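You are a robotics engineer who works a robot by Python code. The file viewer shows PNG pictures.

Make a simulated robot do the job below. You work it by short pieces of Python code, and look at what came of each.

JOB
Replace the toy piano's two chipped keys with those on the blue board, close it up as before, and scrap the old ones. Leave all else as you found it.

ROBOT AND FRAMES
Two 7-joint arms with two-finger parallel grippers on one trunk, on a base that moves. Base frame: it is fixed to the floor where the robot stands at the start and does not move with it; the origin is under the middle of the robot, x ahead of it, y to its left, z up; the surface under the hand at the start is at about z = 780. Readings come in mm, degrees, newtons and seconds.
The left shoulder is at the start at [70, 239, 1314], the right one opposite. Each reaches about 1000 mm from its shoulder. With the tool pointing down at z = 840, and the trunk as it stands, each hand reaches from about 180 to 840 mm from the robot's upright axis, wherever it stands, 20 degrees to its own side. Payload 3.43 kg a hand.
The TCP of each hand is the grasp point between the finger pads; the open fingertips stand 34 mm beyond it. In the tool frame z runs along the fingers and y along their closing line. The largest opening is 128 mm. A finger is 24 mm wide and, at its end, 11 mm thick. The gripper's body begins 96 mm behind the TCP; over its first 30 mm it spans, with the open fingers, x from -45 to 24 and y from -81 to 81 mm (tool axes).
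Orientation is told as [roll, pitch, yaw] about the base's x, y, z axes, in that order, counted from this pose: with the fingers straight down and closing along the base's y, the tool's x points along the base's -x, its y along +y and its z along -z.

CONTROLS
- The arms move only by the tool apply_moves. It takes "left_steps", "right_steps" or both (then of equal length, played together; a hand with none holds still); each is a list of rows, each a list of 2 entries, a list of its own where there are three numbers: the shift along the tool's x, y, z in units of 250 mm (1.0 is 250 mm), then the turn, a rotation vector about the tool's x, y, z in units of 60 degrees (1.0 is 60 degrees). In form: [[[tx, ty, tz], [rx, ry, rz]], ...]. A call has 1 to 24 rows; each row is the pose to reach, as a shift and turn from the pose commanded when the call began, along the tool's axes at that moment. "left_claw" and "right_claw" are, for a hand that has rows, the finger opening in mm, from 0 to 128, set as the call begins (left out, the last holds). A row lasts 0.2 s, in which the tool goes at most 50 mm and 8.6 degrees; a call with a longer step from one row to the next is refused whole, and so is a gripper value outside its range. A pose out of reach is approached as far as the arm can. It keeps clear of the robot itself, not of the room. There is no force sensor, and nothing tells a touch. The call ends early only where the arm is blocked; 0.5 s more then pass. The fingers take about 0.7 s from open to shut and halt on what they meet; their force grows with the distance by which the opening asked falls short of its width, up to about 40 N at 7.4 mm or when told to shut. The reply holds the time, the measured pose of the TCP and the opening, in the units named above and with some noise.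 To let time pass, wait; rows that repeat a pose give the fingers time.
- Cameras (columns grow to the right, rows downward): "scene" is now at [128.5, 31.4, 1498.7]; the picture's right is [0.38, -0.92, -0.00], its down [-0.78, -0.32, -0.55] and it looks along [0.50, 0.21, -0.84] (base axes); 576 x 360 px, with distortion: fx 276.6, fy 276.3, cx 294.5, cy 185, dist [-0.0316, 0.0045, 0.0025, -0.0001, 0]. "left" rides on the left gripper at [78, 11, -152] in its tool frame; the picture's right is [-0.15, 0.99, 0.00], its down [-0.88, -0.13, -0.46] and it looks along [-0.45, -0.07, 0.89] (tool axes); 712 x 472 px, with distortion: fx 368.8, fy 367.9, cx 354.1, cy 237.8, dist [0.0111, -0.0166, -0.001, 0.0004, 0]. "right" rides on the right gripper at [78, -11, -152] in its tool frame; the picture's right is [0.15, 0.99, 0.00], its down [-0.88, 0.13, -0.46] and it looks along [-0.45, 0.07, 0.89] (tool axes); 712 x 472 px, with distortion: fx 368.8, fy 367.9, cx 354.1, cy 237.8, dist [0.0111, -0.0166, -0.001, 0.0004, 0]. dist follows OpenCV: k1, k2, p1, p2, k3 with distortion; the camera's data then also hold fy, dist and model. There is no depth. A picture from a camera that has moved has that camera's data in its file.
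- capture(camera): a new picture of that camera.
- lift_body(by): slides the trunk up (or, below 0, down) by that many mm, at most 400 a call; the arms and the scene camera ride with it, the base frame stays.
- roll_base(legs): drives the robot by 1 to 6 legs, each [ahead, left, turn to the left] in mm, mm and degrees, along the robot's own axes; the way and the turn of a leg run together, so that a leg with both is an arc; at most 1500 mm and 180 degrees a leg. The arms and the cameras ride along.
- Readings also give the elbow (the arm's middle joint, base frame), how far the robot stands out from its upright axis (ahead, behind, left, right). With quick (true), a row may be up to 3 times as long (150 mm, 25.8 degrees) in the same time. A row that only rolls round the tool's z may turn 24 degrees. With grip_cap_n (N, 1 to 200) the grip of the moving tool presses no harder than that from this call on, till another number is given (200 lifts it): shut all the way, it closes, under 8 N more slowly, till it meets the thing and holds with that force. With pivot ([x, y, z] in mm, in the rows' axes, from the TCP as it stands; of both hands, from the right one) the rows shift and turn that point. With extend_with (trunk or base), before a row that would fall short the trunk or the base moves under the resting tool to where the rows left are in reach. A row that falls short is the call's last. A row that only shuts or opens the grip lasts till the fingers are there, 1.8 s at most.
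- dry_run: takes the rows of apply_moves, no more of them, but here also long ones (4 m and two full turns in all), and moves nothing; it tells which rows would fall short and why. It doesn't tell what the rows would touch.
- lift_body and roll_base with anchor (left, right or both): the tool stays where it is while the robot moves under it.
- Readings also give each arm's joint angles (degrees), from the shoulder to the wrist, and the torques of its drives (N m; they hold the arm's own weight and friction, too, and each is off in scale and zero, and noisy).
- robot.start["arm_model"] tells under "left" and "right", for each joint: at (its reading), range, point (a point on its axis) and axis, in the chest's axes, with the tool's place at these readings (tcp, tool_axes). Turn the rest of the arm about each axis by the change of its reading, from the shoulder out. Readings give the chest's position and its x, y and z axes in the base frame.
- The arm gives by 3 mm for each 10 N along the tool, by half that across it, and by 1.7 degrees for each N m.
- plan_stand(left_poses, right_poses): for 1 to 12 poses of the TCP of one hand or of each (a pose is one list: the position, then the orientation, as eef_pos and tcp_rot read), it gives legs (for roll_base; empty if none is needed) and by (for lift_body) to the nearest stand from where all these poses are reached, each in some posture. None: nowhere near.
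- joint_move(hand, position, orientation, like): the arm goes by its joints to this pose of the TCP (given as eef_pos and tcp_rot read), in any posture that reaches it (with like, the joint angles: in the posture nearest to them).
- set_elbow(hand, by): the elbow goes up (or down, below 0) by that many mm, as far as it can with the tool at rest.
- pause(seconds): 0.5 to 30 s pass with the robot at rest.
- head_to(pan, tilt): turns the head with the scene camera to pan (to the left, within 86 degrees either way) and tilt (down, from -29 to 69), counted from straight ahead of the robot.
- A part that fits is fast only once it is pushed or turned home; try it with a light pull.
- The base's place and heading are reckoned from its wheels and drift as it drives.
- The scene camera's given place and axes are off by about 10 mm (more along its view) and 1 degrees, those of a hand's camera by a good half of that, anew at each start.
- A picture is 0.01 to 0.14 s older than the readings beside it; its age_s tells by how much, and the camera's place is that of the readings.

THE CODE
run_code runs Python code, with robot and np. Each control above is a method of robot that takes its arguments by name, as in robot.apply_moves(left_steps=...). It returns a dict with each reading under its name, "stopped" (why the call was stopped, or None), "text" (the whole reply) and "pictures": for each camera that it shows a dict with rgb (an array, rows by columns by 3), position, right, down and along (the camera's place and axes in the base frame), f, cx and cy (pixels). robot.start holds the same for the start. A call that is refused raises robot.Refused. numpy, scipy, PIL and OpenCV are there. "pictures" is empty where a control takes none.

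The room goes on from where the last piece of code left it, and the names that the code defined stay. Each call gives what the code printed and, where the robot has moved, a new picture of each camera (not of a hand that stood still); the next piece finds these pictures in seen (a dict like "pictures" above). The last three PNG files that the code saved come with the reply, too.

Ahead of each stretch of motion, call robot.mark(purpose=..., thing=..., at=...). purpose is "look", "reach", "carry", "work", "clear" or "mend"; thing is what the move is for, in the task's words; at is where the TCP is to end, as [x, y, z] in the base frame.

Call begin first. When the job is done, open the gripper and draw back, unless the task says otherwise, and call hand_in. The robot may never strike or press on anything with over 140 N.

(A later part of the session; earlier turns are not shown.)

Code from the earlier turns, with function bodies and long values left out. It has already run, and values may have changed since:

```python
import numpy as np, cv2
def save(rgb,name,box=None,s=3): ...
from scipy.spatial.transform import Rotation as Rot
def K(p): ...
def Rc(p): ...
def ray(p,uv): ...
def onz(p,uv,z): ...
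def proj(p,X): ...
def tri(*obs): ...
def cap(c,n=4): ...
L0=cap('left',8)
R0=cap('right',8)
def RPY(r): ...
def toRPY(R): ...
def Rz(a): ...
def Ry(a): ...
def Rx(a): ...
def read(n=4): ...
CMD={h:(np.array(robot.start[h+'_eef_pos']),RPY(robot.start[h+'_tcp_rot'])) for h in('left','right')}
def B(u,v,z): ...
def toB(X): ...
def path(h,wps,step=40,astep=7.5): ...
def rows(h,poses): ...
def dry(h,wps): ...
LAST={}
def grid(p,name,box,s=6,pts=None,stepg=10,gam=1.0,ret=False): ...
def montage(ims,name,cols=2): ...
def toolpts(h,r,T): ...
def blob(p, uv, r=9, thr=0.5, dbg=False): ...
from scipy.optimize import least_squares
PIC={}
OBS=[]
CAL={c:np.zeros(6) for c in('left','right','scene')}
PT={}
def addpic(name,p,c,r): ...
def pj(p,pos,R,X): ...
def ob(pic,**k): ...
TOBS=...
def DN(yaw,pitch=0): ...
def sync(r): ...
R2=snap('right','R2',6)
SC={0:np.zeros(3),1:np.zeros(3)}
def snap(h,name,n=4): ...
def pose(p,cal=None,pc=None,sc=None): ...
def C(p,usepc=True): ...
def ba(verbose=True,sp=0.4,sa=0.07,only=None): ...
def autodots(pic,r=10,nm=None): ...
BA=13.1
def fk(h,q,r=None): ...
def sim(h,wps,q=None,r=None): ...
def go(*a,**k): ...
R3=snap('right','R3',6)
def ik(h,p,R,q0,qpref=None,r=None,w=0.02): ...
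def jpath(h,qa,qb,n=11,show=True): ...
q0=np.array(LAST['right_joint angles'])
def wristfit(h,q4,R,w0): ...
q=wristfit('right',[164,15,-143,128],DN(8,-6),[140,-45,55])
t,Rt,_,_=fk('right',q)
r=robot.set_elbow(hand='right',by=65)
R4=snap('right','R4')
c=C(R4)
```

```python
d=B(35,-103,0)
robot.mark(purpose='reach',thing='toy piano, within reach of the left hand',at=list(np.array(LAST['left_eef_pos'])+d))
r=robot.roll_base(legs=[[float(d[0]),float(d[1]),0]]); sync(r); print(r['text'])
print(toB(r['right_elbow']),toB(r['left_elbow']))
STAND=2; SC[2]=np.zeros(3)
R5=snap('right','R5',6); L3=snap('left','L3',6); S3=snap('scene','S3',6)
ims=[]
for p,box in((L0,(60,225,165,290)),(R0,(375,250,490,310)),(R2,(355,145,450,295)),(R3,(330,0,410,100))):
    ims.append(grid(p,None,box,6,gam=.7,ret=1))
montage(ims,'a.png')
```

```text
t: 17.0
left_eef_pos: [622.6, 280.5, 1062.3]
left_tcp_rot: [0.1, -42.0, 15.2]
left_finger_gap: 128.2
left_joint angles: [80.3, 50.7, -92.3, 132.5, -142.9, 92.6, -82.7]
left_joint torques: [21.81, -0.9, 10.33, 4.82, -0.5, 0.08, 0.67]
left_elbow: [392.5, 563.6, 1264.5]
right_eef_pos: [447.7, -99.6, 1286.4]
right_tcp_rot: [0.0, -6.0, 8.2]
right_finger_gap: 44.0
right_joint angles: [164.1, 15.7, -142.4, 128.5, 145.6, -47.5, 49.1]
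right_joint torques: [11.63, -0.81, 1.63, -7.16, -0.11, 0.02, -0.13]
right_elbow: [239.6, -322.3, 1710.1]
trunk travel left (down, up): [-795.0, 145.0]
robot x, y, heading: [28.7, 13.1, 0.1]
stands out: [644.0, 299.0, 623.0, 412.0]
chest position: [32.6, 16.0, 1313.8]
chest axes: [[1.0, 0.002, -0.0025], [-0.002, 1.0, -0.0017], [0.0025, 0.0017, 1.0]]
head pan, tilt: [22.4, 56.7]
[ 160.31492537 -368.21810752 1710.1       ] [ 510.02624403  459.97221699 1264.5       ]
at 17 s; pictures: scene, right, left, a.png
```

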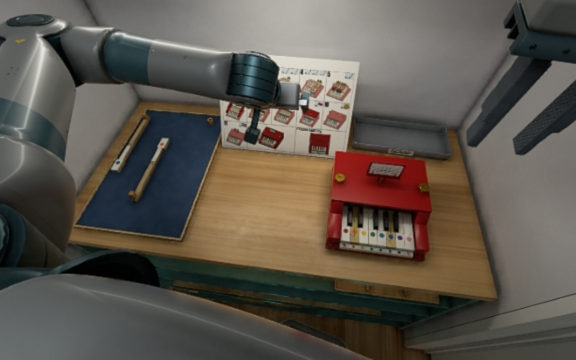

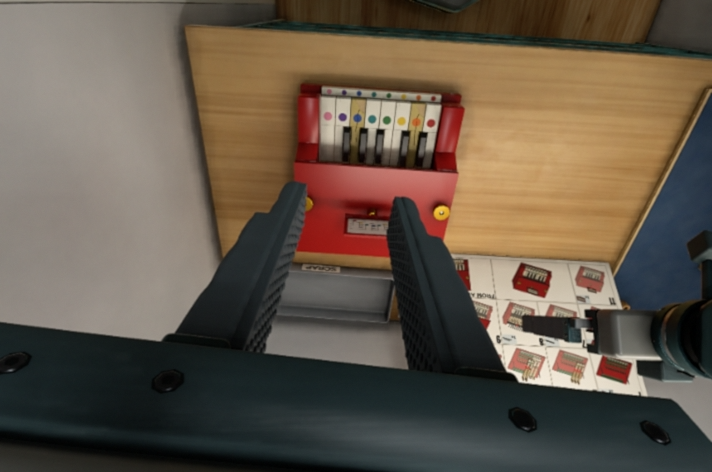

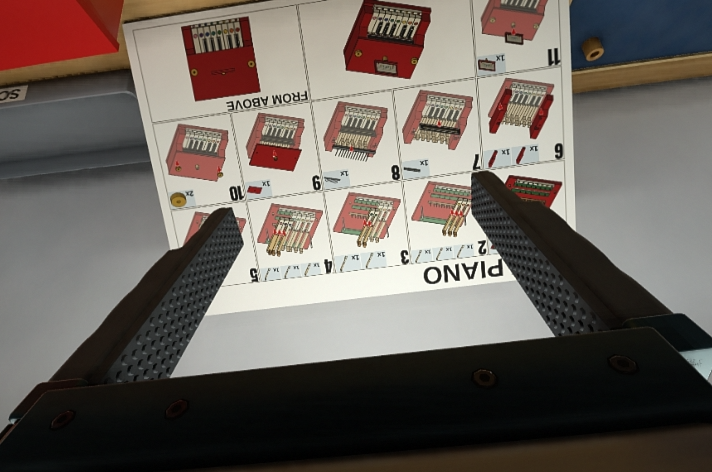

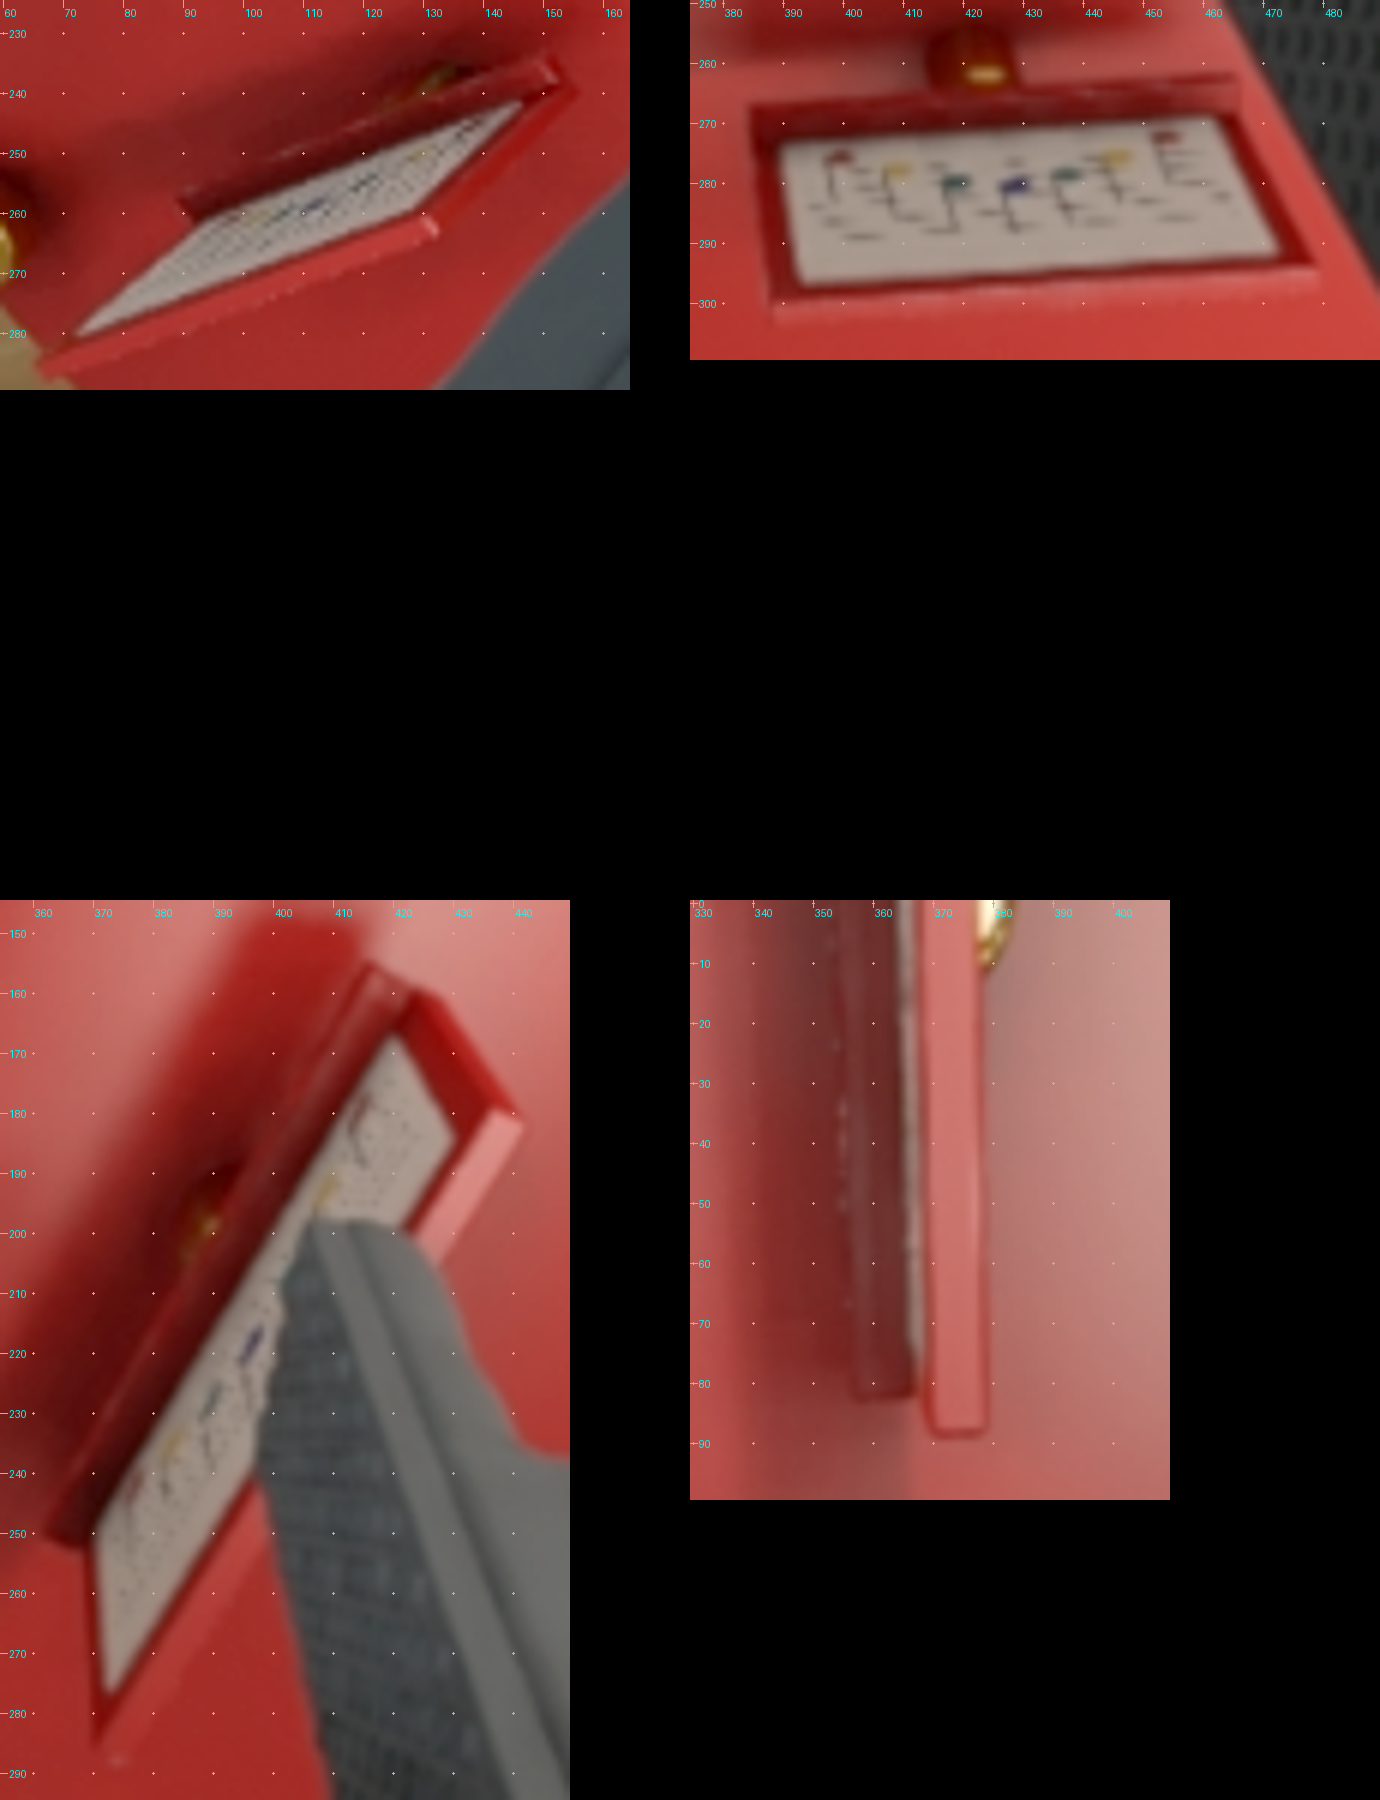

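```python
def refine(pic,src,name,r=7,search=6,guess=None,plane_n=(0,0,1),dbg=True):
    # template transfer: warp the patch round point `name` from picture src by its local plane, match in pic
    a=C(src);b=C(pic);X=PT[name];n=np.array(plane_n,float);n/=np.linalg.norm(n)
    uva=[o[2] for o in OBS if o[0]==src and o[1]==name][0]; uvb=proj(b,X) if guess is None else np.array(guess,float)
    e1=np.cross(n,[0.3,1,0.1]);e1/=np.linalg.norm(e1);e2=np.cross(n,e1)
    Ja=np.array([proj(a,X+e)-proj(a,X) for e in(e1,e2)]).T;Jb=np.array([proj(b,X+e)-proj(b,X) for e in(e1,e2)]).T;A=Ja@np.linalg.inv(Jb)
    s=4;g=np.arange(-r*s,r*s+1)/s;gx,gy=np.meshgrid(g,g)
    T=cv2.remap(a['rgb'],(uva[0]+A[0,0]*gx+A[0,1]*gy).astype(np.float32),(uva[1]+A[1,0]*gx+A[1,1]*gy).astype(np.float32),cv2.INTER_CUBIC)
    g=np.arange(-(r+search)*s,(r+search)*s+1)/s;gx,gy=np.meshgrid(g,g)
    I=cv2.remap(b['rgb'],(uvb[0]+gx).astype(np.float32),(uvb[1]+gy).astype(np.float32),cv2.INTER_CUBIC)
    M=cv2.matchTemplate(I,T,cv2.TM_CCOEFF_NORMED);_,mx,_,loc=cv2.minMaxLoc(M);d=np.array(loc)/s-search
    if dbg: print(pic,name,d,round(mx,2),end='; ')
    if mx>.75: ob(pic,**{name:uvb+d})
    return uvb+d
sheet_n=B(-.87,0,.5)
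for pic in('L2','L3'):
    for n in('s1','s2','s3','s4','s5','s6','s7','s8'): refine(pic,'L1',n,plane_n=sheet_n)
refine('L3','L1','nutpic',r=10,plane_n=sheet_n); refine('L3','L1','sock',r=6)
print()
autodots('R3',12,['teal','pur','pink']);autodots('R4',6);autodots('R5',6);autodots('S3',4)
ob('R3',nutR=(352.6,181.8))
for pic in('R4','R5'): refine(pic,'R2','nutL',r=8)
ob('L0',pTL=(128.8,258.8),pTR=(71.8,280.3),pBL=(146.8,241),stTLb=(132.5,263.5),stTRb=(66.5,287.5))
ob('R0',pTL=(473,292),pTR=(392.7,296.8),pBL=(462,268.5),stTLf=(478.7,293.3),stTRf=(387.8,299.8),ledgeL=(465.3,261.7),ledgeR=(384.3,266.7))
ob('R2',pTL=(430.5,184.3),pTR=(372.3,277.3),pBL=(420,166),stTLf=(437,179),stTLb=(441.5,182),stTRf=(370.5,286),ledgeL=(416.3,154.5),ledgeR=(361.7,250.5))
ob('R3',stTRf=(368.8,88.8),stTRb=(379,88.5),ledgeR=(356.5,82.5))
sd=ba()
for n in('nutL','nutR','sock','pTL','pTR','pBL','stTLf','stTLb','stTRf','stTRb','ledgeL','ledgeR','lidBL','lidBR','lidFL','lidFR','red','pink'): print(n,toB(PT[n]).round(1),sd[n].round(1))
```

```text
L2 s1 [1. 0.] 0.87; L2 s2 [1.5 0. ] 0.99; L2 s3 [ 0.75 -0.25] 0.99; L2 s4 [0.5  0.25] 0.97; L2 s5 [0.5 0. ] 0.99; L2 s6 [1. 0.] 0.97; L2 s7 [-1.  -0.5] 0.83; L2 s8 [ 0.25 -0.25] 0.92; L3 s1 [1.75 1.25] 0.85; L3 s2 [1.5 1.5] 0.99; L3 s3 [1.   1.25] 0.98; L3 s4 [0.5  1.75] 0.95; L3 s5 [0.25 1.75] 0.99; L3 s6 [1.25 0.75] 0.91; L3 s7 [0.5 1. ] 0.88; L3 s8 [0. 1.] 0.92; L3 nutpic [0.5 0.5] 0.83; L3 sock [-1.   1.5] 0.97; 
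teal [3.  5.3]; pur [2.4 4.3]; pink [2.1 3.8]; 
red [1.2 2.5]; yel [1.2 2.6]; grn [1.3 2.7]; teal [1.3 2.7]; pur [1.4 2.8]; pink [1.4 2.9]; 
red [0.1 3. ]; yel [0.2 3.1]; grn [0.3 3.2]; teal [0.3 3.3]; pur [0.5 3.4]; pink [0.5 3.4]; 
red [-0.1 -0.4]; yel [-0.  -0.3]; grn [-0.  -0.3]; teal [-0.  -0.4]; pur [ 0.  -0.2]; pink [ 0.  -0.1]; 
R4 nutL [1. 2.] 0.83; R5 nutL [-0.25  2.25] 0.8; left [ 0.49  0.07 -0.16  2.91 -1.87 -0.73] +- [0.15 0.1  0.07 0.42 0.57 0.5 ]
right [-0.86  0.01  0.13  3.82  1.8   9.3 ] +- [0.1  0.08 0.08 0.35 0.42 0.5 ]
scene [-0.35 -0.19 -1.43  3.27  0.97 -5.76] +- [0.25 0.17 0.14 2.34 3.75 1.48]
tip [11.64 33.7 ] cost 77.6 218 {0: array([1.93, 0.03, 0.03]), 1: array([ 1.21,  0.98, -0.02]), 2: array([0., 0., 0.])}
L0 rms 0.26 pc [ 0.01  0.09  0.01  0.23 -0.11 -0.  ] []
L1 rms 0.08 pc [-0.02 -0.06 -0.01 -0.14  0.12 -0.26] []
L2 rms 0.23 pc [ 0.02 -0.02  0.04 -0.21 -0.05  0.08] []
L3 rms 0.12 pc [ 0.03 -0.   -0.03  0.13 -0.13 -0.11] []
R0 rms 0.27 pc [-0.06  0.07 -0.03 -0.   -0.04  0.11] []
R2 rms 0.27 pc [ 0.06  0.12 -0.02  0.95 -0.32  0.06] []
R3 rms 0.21 pc [-0.09 -0.08  0.03 -0.28  1.05  0.1 ] []
R4 rms 0.09 pc [ 0.09 -0.08  0.05 -0.2  -0.27 -0.04] []
R5 rms 0.14 pc [-0.03 -0.07 -0.   -0.24  0.05  0.06] []
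S0 rms 0.21 pc [-0.01 -0.06  0.01 -0.07  0.03 -0.12] []
S2 rms 0.2 pc [ 0.03  0.03  0.02 -0.   -0.1   0.11] []
S3 rms 0.08 pc [-0.02  0.03 -0.02  0.07  0.06  0.01] []
nutL [604.2 -47.1 886. ] [0.7 0.6 0.9]
nutR [ 604.1 -272.8  885.4] [0.8 0.7 1. ]
sock [860.3 427.4 799.1] [1.6 1.8 2. ]
pTL [ 616.8 -120.9  946. ] [0.7 0.6 0.8]
pTR [ 616.9 -200.5  944.8] [0.8 0.6 0.9]
pBL [ 615.7 -120.7  904.6] [0.7 0.6 0.9]
stTLf [ 617.7 -115.8  948.4] [0.8 0.6 1. ]
stTLb [ 620.8 -115.9  950.7] [0.7 0.6 1. ]
stTRf [ 616.6 -205.6  950.2] [0.8 0.6 0.9]
stTRb [ 621.2 -205.8  950.5] [0.7 0.6 1. ]
ledgeL [ 610.9 -115.4  897.3] [0.8 0.6 1.2]
ledgeR [ 610.2 -205.3  899.5] [0.8 0.6 1.1]
lidBL [709.7 -30.  871.4] [0.9 0.7 1.1]
lidBR [ 708.  -289.7  872.1] [1.  0.8 1.2]
lidFL [539.8 -29.8 871. ] [0.7 0.7 0.9]
lidFR [ 539.4 -289.6  871.3] [0.9 0.7 1.1]
red [477.1 -77.3 824.1] [0.8 0.7 0.9]
pink [ 476.9 -242.8  823.1] [0.8 0.7 1. ]
at 17 s; pictures: none, as the robot has not moved
```

```python
def W(u,v,z,yaw=0,pitch=0): return (B(u,v,z),DN(BA+yaw,pitch))
w=[W(600,-160.7,1005,0,-20)]
sim('left',w); dry('left',w)
robot.mark(purpose='reach',thing="music stand on the piano's lid",at=list(B(612,-160.7,943)))
r=go(left=w,lc=112)
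L4=snap('left','L4',6)
grid(L4,'a.png',(150,0,560,360),3,proj(C(L4),[PT[k] for k in ['nutL','nutR','pTL','pTR','pBL','ledgeL','ledgeR','lidFL','lidFR','lidBL','lidBR']]),20,gam=.8)
```

```text
left elbow v extreme 428.0 worst swivel 428.0 miss 0.0 dist 540.0 q end [  77.   10.  -87.  101. -122.   97.  -78.]
every row is in reach
left t 19.9 B [ 598.3 -162.8 1004.9] rpy [0.2, -20.1, 12.8] err(B) [-1.7 -2.1 -0.1] aerr [ 0.2 -0.1 -0.2] gap 112.0 q [77.0, 10.0, -87.8, 102.5, -122.3, 97.6, -77.1]
elbows B [ 567.  169. 1218.] [ 160. -368. 1710.] chest [34.1, 12.3, 1314.5]
at 20 s; pictures: scene, left, a.png
```

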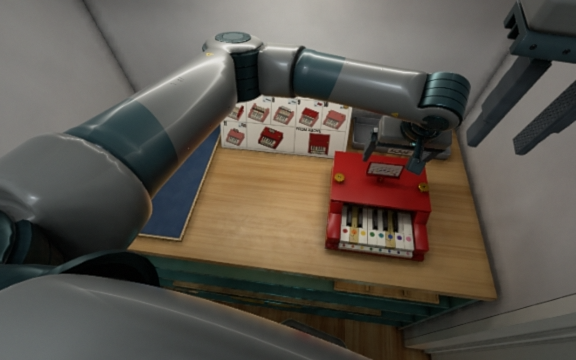

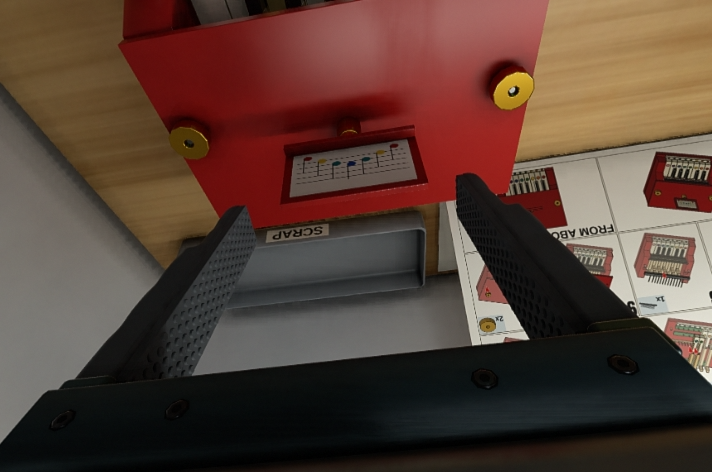

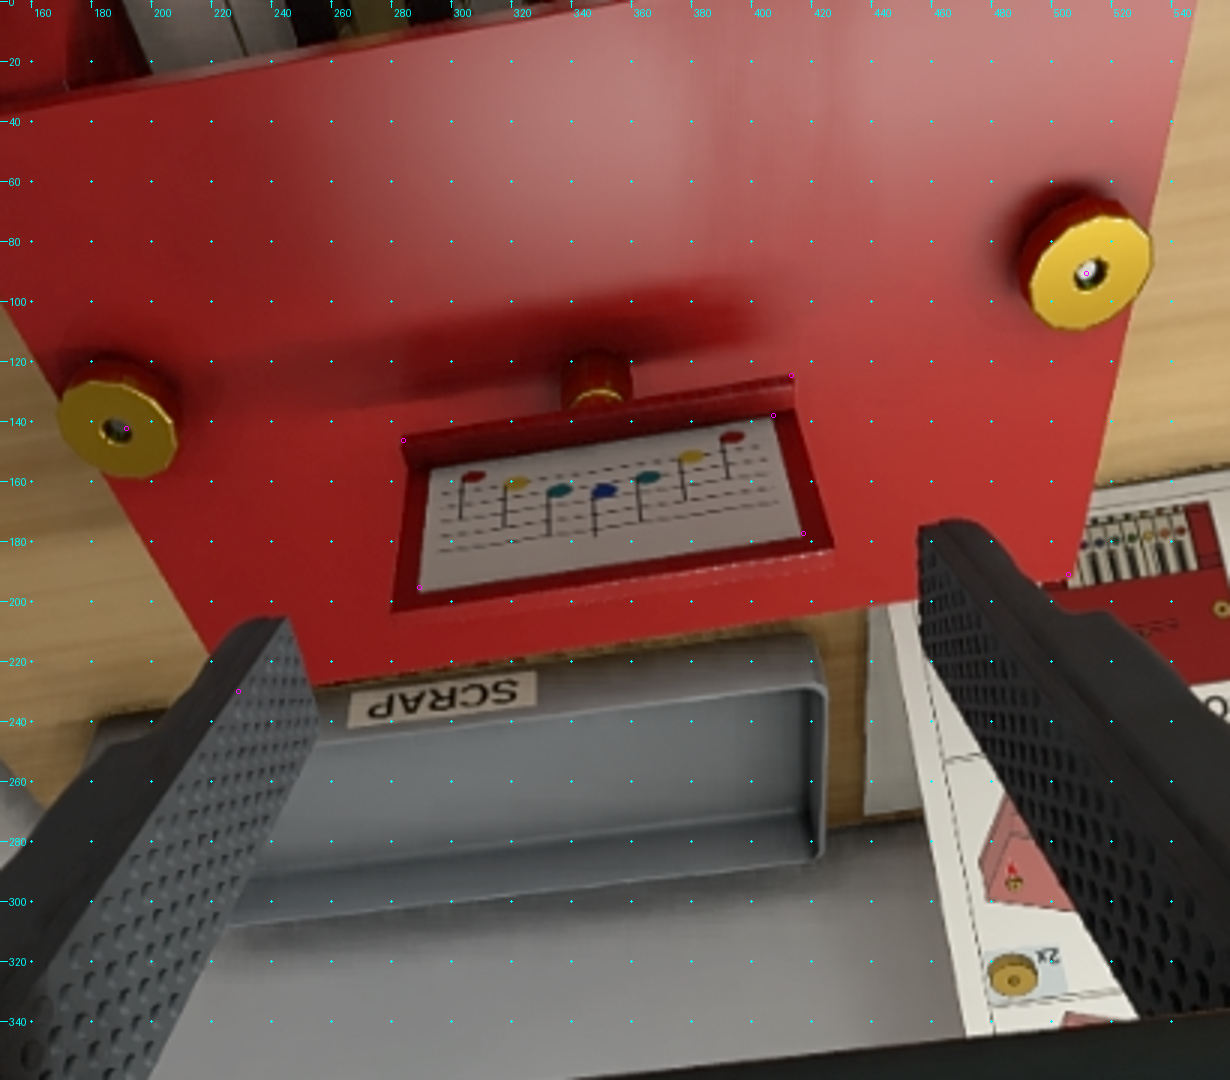

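```python
ob('L4',nutL=(513,90.2),nutR=(188.6,142.6),pTL=(417.3,178.2),pTR=(289,197),pBL=(407.3,138),ledgeL=(413.7,124.5),ledgeR=(283.7,144.8),stTLf=(427.7,182),stTRf=(279.7,203.7),lidFR=(118.5,44.5),lidBL=(505.7,192.3),nutpic=(487,324.3))
TOBS+=[('L4',(12,-56,34),np.array((245.3,205))),('L4',(12,56,34),np.array((455.8,174.5)))]
OBS[:]=[o for o in OBS if not(o[0]=='L4' and o[1]=='lidFR')]
sd=ba(only=['L4','R2','R3'])
for n in('nutL','nutR','sock','pTL','pTR','stTLf','stTRf','ledgeL','ledgeR'): print(n,toB(PT[n]).round(1),sd[n].round(1))
def meas(h='left'): return np.array(LAST[h+'_eef_pos']),RPY(LAST[h+'_tcp_rot'])
def fix(h='left'): CMD[h]=meas(h)
vc=(toB(PT['stTLf'])[1]+toB(PT['stTRf'])[1])/2; print(vc)
fix(); G_stand=W(612,vc,943,0,-20)
r=go(left=[G_stand],step=25)
L5=snap('left','L5',4)
grid(L5,'a.png',(150,0,560,360),3,proj(C(L5),[PT[k] for k in ['nutL','nutR','pTL','pTR','pBL','ledgeL','ledgeR']]),20,gam=.8)
```

```text
left [ 0.61  0.13 -0.16  2.84 -2.31 -0.22] +- [0.13 0.09 0.06 0.37 0.51 0.51]
right [-0.83  0.04  0.11  3.94  1.81  8.86] +- [0.09 0.08 0.08 0.35 0.4  0.5 ]
scene [-0.35 -0.3  -1.43  2.12  0.63 -5.29] +- [0.25 0.17 0.14 2.31 3.73 1.48]
tip [11.63 33.59] cost 117.3 244 {0: array([ 1.55,  0.73, -0.03]), 1: array([ 0.9 ,  1.48, -0.09]), 2: array([0., 0., 0.])}
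L4 rms 0.32 pc [-0.06 -0.   -0.02  0.21  0.1  -0.98] []
R2 rms 0.38 pc [ 0.06  0.14 -0.01  0.95 -0.34  0.2 ] [('ledgeR', [-0.5, -1.6])]
R3 rms 0.24 pc [-0.08 -0.08  0.04 -0.34  1.09  0.2 ] []
tool L1 [-11.63028422  64.1         33.58863702] [1.3 0. ]
tool L4 [11.63028422 56.         33.58863702] [-3.6  0.4]
nutL [603.9 -47.3 886.7] [0.6 0.5 0.8]
nutR [ 603.4 -273.1  886.3] [0.6 0.5 0.9]
sock [860.4 425.5 800.1] [1.5 1.8 1.9]
pTL [ 616.5 -121.2  946.5] [0.5 0.4 0.7]
pTR [ 616.4 -200.3  946.1] [0.6 0.4 0.8]
stTLf [ 617.1 -115.9  950.3] [0.6 0.4 0.8]
stTRf [ 616.2 -205.6  951.4] [0.6 0.4 0.7]
ledgeL [ 610.5 -115.5  897.9] [0.6 0.5 1. ]
ledgeR [ 609.8 -205.4  898.7] [0.6 0.4 0.9]
-160.7306978589095
left t 20.9 B [ 613.4 -160.4  943.1] rpy [-0.2, -19.9, 13.5] err(B) [1.4 0.3 0.1] aerr [-0.2  0.1  0.3] gap 112.0 q [73.0, 10.5, -91.3, 98.0, -127.0, 91.8, -78.7]
elbows B [ 562.  179. 1189.] [ 160. -368. 1710.] chest [34.3, 12.2, 1314.5]
at 21 s; pictures: scene, left, a.png
```

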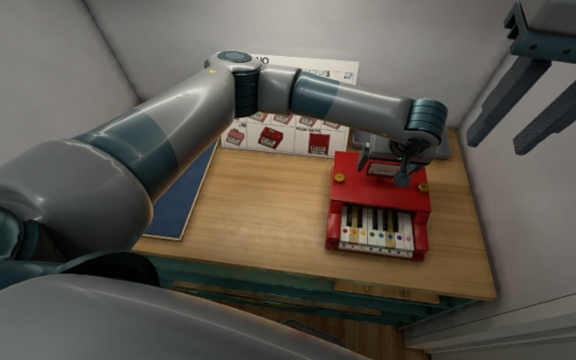

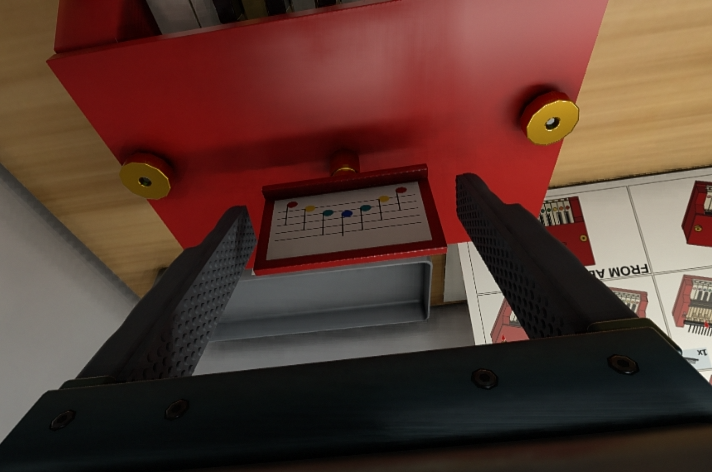

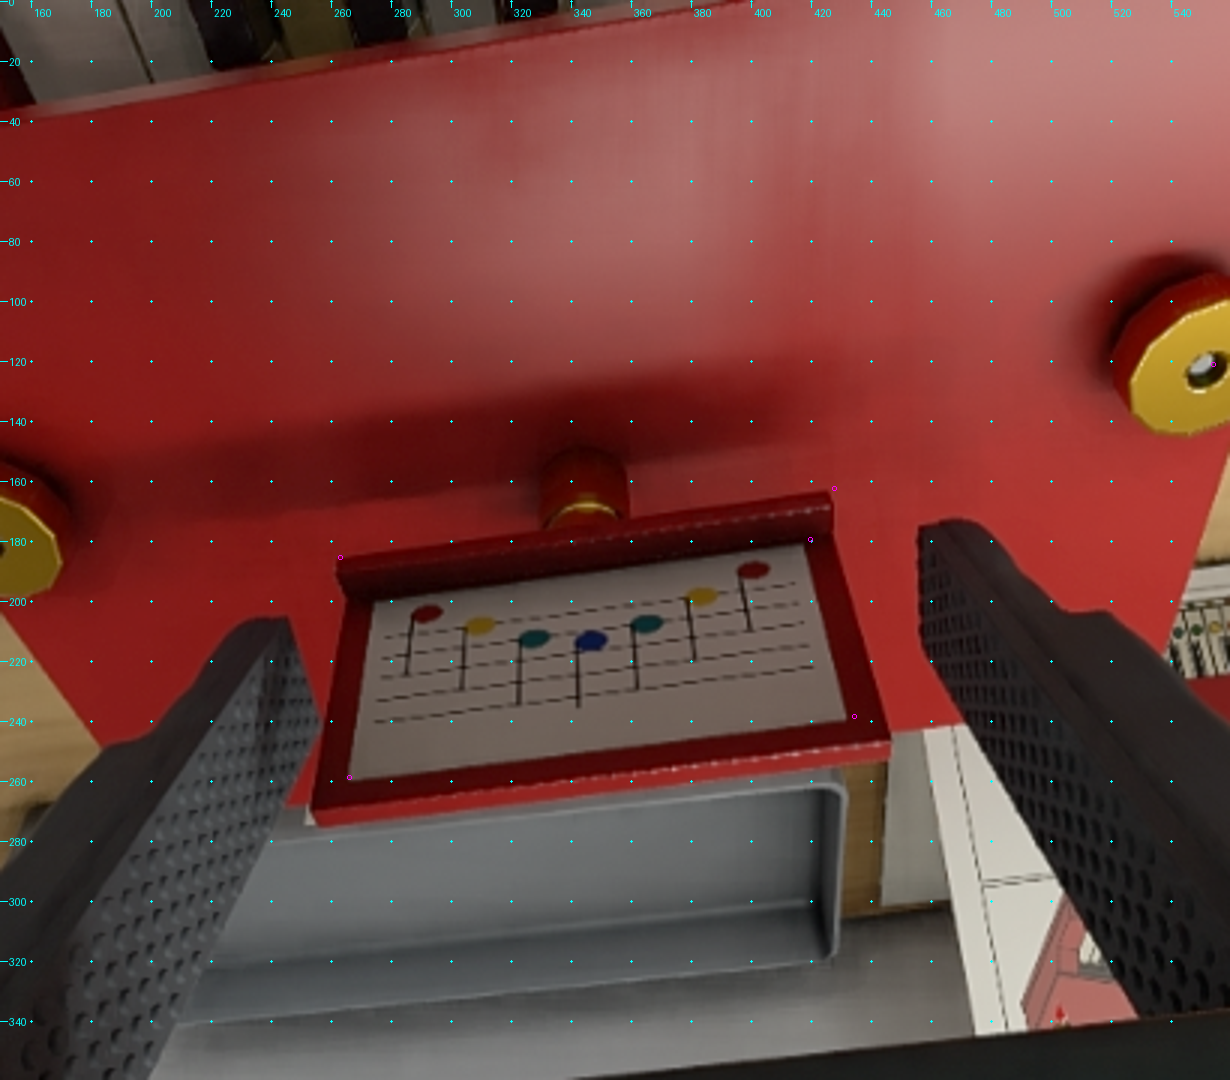

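```python
for k,p in PIC.items():
    if p['cam']=='scene': continue
    print(k,(p['tR'].T@(p['position']-p['tp'])).round(2),np.degrees(Rot.from_matrix(Rc(p)@p['tR']).as_rotvec()).round(2))
print(robot.capture(camera='left')['pictures']['left']['position'],seen['left']['position'],L5['position'])
print(LAST['pictures'].keys(), [ (k,v['position']) for k,v in LAST['pictures'].items()])
```

```text
L0 [  77.55   10.87 -153.38] [ 20.12  23.32 -96.47]
R0 [  77.47  -11.8  -153.17] [ 22.35  19.28 -80.02]
L1 [  76.85   10.14 -151.03] [ 20.05  23.25 -96.38]
R2 [  78.26  -11.47 -152.3 ] [ 22.25  19.22 -79.98]
L2 [  77.07   10.86 -152.14] [ 20.11  23.25 -96.35]
R3 [  76.74  -10.41 -153.9 ] [ 22.29  19.28 -79.96]
R4 [  75.5   -10.95 -154.64] [ 22.21  19.23 -79.91]
R5 [  76.6   -11.98 -152.74] [ 22.23  19.34 -79.87]
L3 [  76.65   11.63 -151.21] [ 19.92  23.4  -96.48]
L4 [  77.53   11.82 -153.34] [ 19.99  23.34 -96.38]
L5 [  77.37   11.79 -152.27] [ 20.09  23.29 -96.42]
[ 509.8  -34.3 1059.9] [ 509.8  -34.3 1059.9] [ 509.8  -34.3 1059.9]
dict_keys([]) []
at 21 s; pictures: none, as the robot has not moved
```

```python
MNT={'left':(np.array([77.6,11.1,-152.2]),Rot.from_rotvec(np.radians([20.05,23.31,-96.41])).as_matrix()),'right':(np.array([77.6,-11.1,-152.2]),Rot.from_rotvec(np.radians([22.26,19.27,-79.96])).as_matrix())}
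def fuse(p):
    if p['cam']=='scene' or p.get('fused'): return
    m,Rm=MNT[p['cam']]; R1=Rm.T@Rc(p); R1=R1.T   # tool axes from the picture's pose
    t1=np.array(p['position'])-R1@m
    R=Rot.from_matrix([R1,p['tR']]).mean().as_matrix(); t=(t1+p['tp'])/2
    p['tp'],p['tR']=t,R; Q=Rm@R.T; p.update(position=t+R@m,right=Q[0],down=Q[1],along=Q[2],fused=True)
for p in PIC.values(): fuse(p)
def snap(h,name,n=4):
    p=cap(h,n); p['stand']=STAND; addpic(name,p,h,LAST); fuse(p); return p
ob('L5',nutL=(551.5,123),pTL=(431.5,239.2),pTR=(265.7,259.3),pBL=(417.3,180.8),ledgeL=(425.8,163.2),ledgeR=(261.5,186),stTLf=(446.3,246.3),stTRf=(253.3,269.3),stTLb=(445.7,252),stTRb=(255.3,274.7))
grid(L5,'a.png',(20,30,200,210),5,proj(C(L5),[PT['nutR'],PT['lidFR']]),10)
ob('L5',nutR=(145.3,182.3))
sd=ba(only=['L4','L5','R2','R3'],sp=.5)
def tool(name):
    # best estimate of the tool pose at a picture (after the fit)
    c=C(name); p=PIC[name]; cal=CAL[p['cam']]; m,Rm=MNT[p['cam']]
    Rn=Rot.from_rotvec(np.radians(cal[:3])).as_matrix().T@Rc(c); R=(Rm.T@Rn).T
    return c['position']-Rn.T@cal[3:]-R@m,R
print(toB(tool('L5')[0]),toRPY(tool('L5')[1]))
for n in('nutL','nutR','sock','stTLf','stTRf','stTLb','ledgeL','ledgeR'): print(n,toB(PT[n]).round(1),sd[n].round(1))
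```

```text
left [ 0.61  0.19 -0.15  2.63 -2.1   0.45] +- [0.13 0.09 0.06 0.36 0.49 0.49]
right [-0.75  0.12  0.08  3.65  2.18  8.5 ] +- [0.08 0.08 0.08 0.33 0.39 0.49]
scene [-0.3  -0.35 -1.44  2.36 -0.25 -4.69] +- [0.25 0.17 0.14 2.33 3.73 1.5 ]
tip [11.65 33.52] cost 111.7 266 {0: array([ 2.16,  0.14, -0.  ]), 1: array([ 1.95,  0.86, -0.04]), 2: array([0., 0., 0.])}
L4 rms 0.29 pc [-0.03  0.02 -0.04  0.48  0.12 -0.69] []
L5 rms 0.34 pc [-0.09 -0.02 -0.01 -0.72  0.45  0.45] [('nutR', [0.2, -1.1])]
R2 rms 0.42 pc [ 0.01  0.09 -0.    0.96 -0.1  -0.41] [('ledgeR', [-0.6, -1.8])]
R3 rms 0.3 pc [-0.03 -0.03  0.03  0.05  0.86  0.38] []
tool L4 [11.65287413 56.         33.5201696 ] [-0.8  0.2]
[ 612.93115704 -159.19774388  943.62035916] [ -0.08624667 -19.9104994   13.47991828]
nutL [604.7 -48.4 886.8] [0.5 0.4 0.7]
nutR [ 604.1 -273.7  887.2] [0.6 0.5 0.9]
sock [859.3 423.3 801.2] [1.5 1.8 1.9]
stTLf [ 617.6 -116.8  951. ] [0.6 0.4 0.7]
stTRf [ 617.  -206.3  951.2] [0.6 0.4 0.7]
stTLb [ 621.2 -116.9  951.5] [0.5 0.4 0.6]
ledgeL [ 611.3 -116.4  897.5] [0.6 0.4 0.9]
ledgeR [ 610.5 -206.3  898.5] [0.6 0.4 0.8]
at 21 s; pictures: a.png
```

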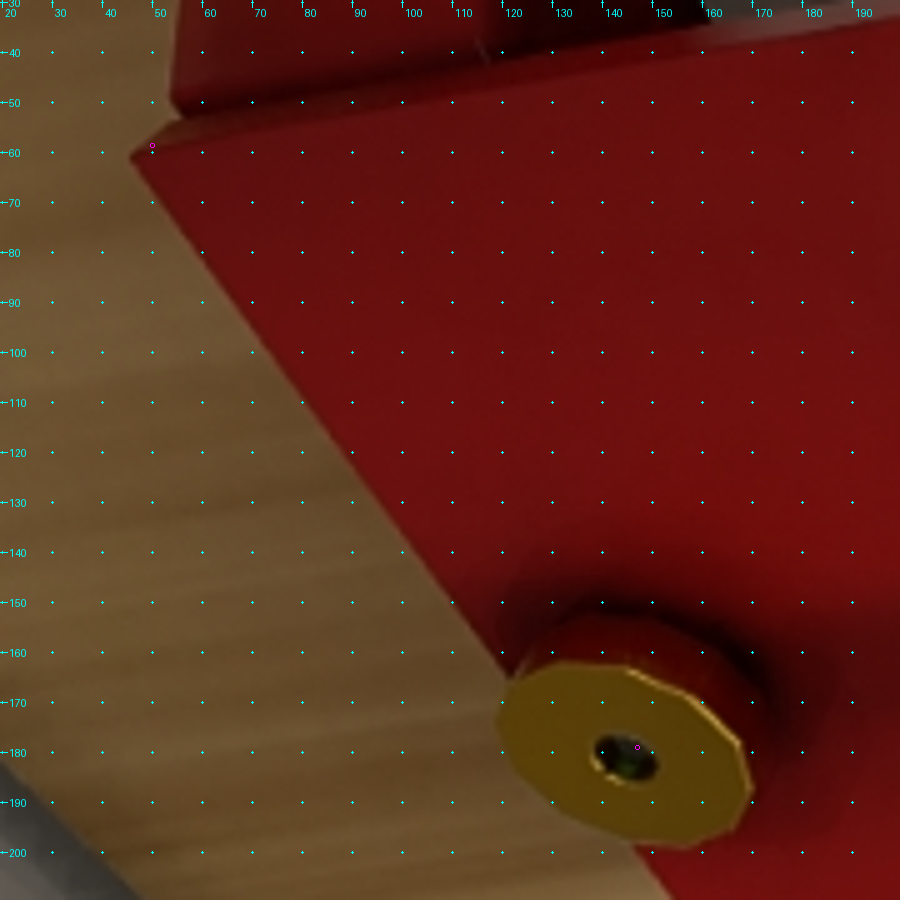

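```python
ob('L5',nutR=(144.5,181),lidFR=(45.3,61)); ba(False,sp=.5)
CMD['left']=tool('L5')
vc=(toB(PT['stTLf'])[1]+toB(PT['stTRf'])[1])/2; G_stand=W(613,vc,943.5,0.3,-20); print(vc)
r=go(left=[G_stand],lc=100)
r=go(left=[G_stand],lc=0,grip_cap_n=15)
L6=snap('left','L6',4)
robot.mark(purpose='carry',thing='music stand to its holder on the blue board',at=list(B(853,424,853)))
r=go(left=[W(613,vc,955,0.3,-20),W(613,vc,980,0.3,-20)],step=9)
L7=snap('left','L7',4)
montage([grid(L6,None,(230,100,480,290),4,None,20,gam=.7,ret=1),grid(L7,None,(230,100,480,290),4,None,20,gam=.7,ret=1)],'a.png',1)
```

```text
-161.4563989701487
left t 21.8 B [ 613.7 -162.1  943.2] rpy [-0.1, -20.0, 13.1] err(B) [ 0.7 -0.7 -0.3] aerr [-0.1 -0.  -0.3] gap 100.0 q [73.0, 10.3, -91.4, 97.7, -126.9, 91.5, -79.1]
elbows B [ 562.  178. 1187.] [ 160. -368. 1710.] chest [34.1, 12.2, 1314.5]
left t 23.7 B [ 613.4 -161.8  943. ] rpy [-0.1, -19.9, 13.0] err(B) [ 0.4 -0.4 -0.5] aerr [-0.1  0.1 -0.4] gap 89.5 q [72.6, 10.3, -90.7, 97.7, -127.1, 92.1, -79.6]
elbows B [ 561.  177. 1182.] [ 159. -368. 1709.] chest [33.3, 12.6, 1313.8]
left t 26.0 B [ 612.3 -162.5  980.7] rpy [0.0, -19.8, 13.0] err(B) [-0.7 -1.1  0.7] aerr [-0.   0.2 -0.4] gap 89.5 q [75.5, 10.5, -88.9, 99.5, -124.0, 94.8, -79.3]
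elbows B [ 568.  176. 1208.] [ 159. -368. 1709.] chest [33.5, 12.6, 1313.9]
at 26 s; pictures: scene, left, a.png
```

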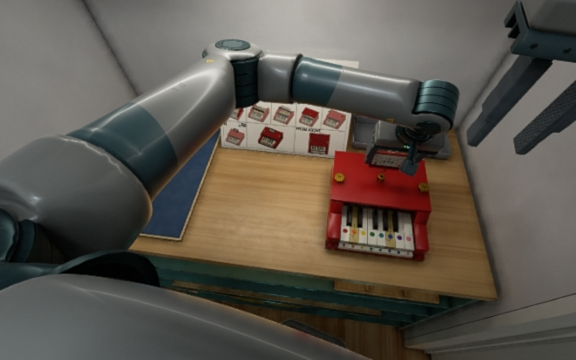

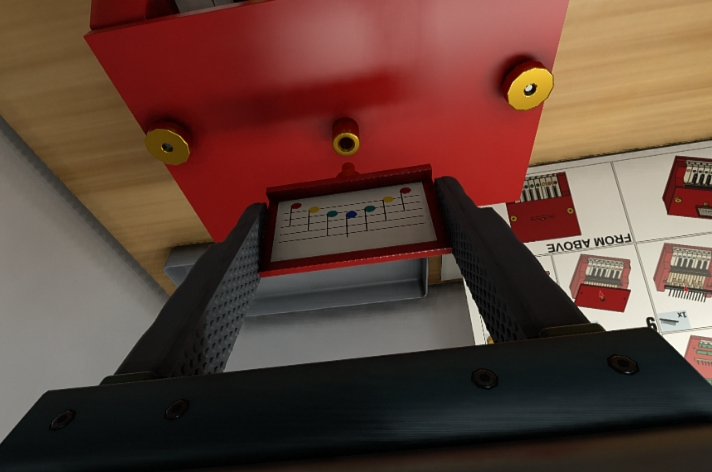

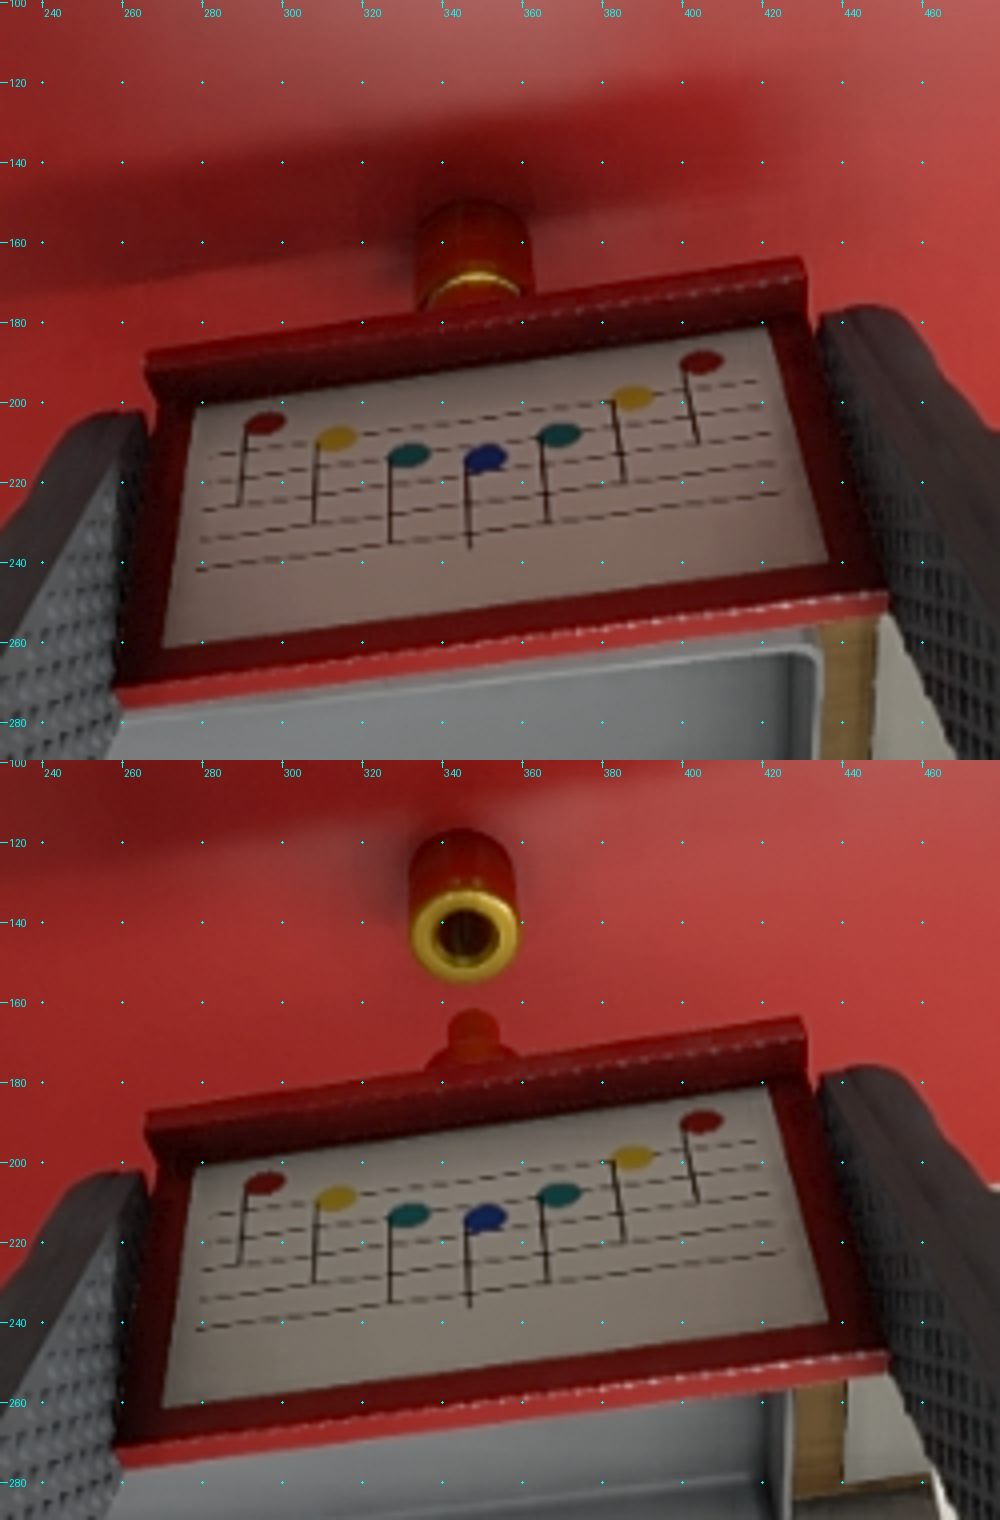

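```python
R6=snap('right','R6',6); S4=snap('scene','S4',6)
def ellipse_center(p,uv,r,test,close=1):
    from scipy import ndimage as ni
    x,y=int(round(uv[0])),int(round(uv[1])); im=cv2.resize(p['rgb'][y-r:y+r+1,x-r:x+r+1].astype(np.float32),None,fx=4,fy=4,interpolation=cv2.INTER_CUBIC)
    m=test(im[...,0],im[...,1],im[...,2]); m=ni.binary_fill_holes(ni.binary_closing(m,iterations=2)); l,n=ni.label(m); k=np.argmax(np.bincount(l.ravel())[1:])+1; m=(l==k)
    h=cv2.convexHull(np.argwhere(m)[:,::-1].astype(np.int32)); M=cv2.moments(h)
    return np.array([x-r+(M['m10']/M['m00']+.5)/4-.5,y-r+(M['m01']/M['m00']+.5)/4-.5]),np.sqrt(M['m00']/np.pi)/4
brass=lambda R,G,B_:(G>0.62*R)&(B_<0.6*G)&(R>50)
def autonut(pic,nm=('nutL','nutR')):
    for n in nm:
        c=C(pic);uv=proj(c,PT[n]); rad=np.linalg.norm(proj(c,PT[n]+c['right']*12)-uv); r=int(rad*1.35+3)
        if r<uv[0]<711-r and r<uv[1]<471-r:
            b,a=ellipse_center(PIC[pic],uv,r,brass); print(pic,n,b.round(1),(b-uv).round(1),round(a,1),round(rad,1))
autonut('L7');autonut('L6');autonut('L5');autonut('L4')
montage([grid(L7,None,(130,100,210,180),7,proj(C(L7),PT['nutR']),ret=1),grid(L7,None,(490,45,570,125),7,proj(C(L7),PT['nutL']),ret=1),grid(L7,None,(305,105,385,185),7,gam=.6,ret=1),grid(R6,None,(330,170,410,250),7,ret=1),grid(S4,None,(340,140,420,220),7,ret=1),grid(L7,None,(60,0,140,80),7,proj(C(L7),PT['lidFR']),ret=1)],'a.png',3)
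```

```text
L7 nutL [530.7  88.3] [ 1.7 -0.9] 21.6 20.1
L7 nutR [161.9 151.3] [-6.6  5.1] 24.0 18.8
L6 nutL [557.7 121. ] [ 0.9 -1.4] 23.5 22.8
L6 nutR [142.6 187.7] [-8.1  4.4] 25.9 21.0
L5 nutL [553.1 121.8] [ 1.5 -0.8] 23.4 22.7
L5 nutR [137.1 184.9] [-7.7  4.2] 26.6 21.1
L4 nutL [513.9  90.2] [ 1.  -0.5] 19.3 18.0
L4 nutR [183.2 147. ] [-5.8  4.2] 22.0 16.9
at 26 s; pictures: a.png
```

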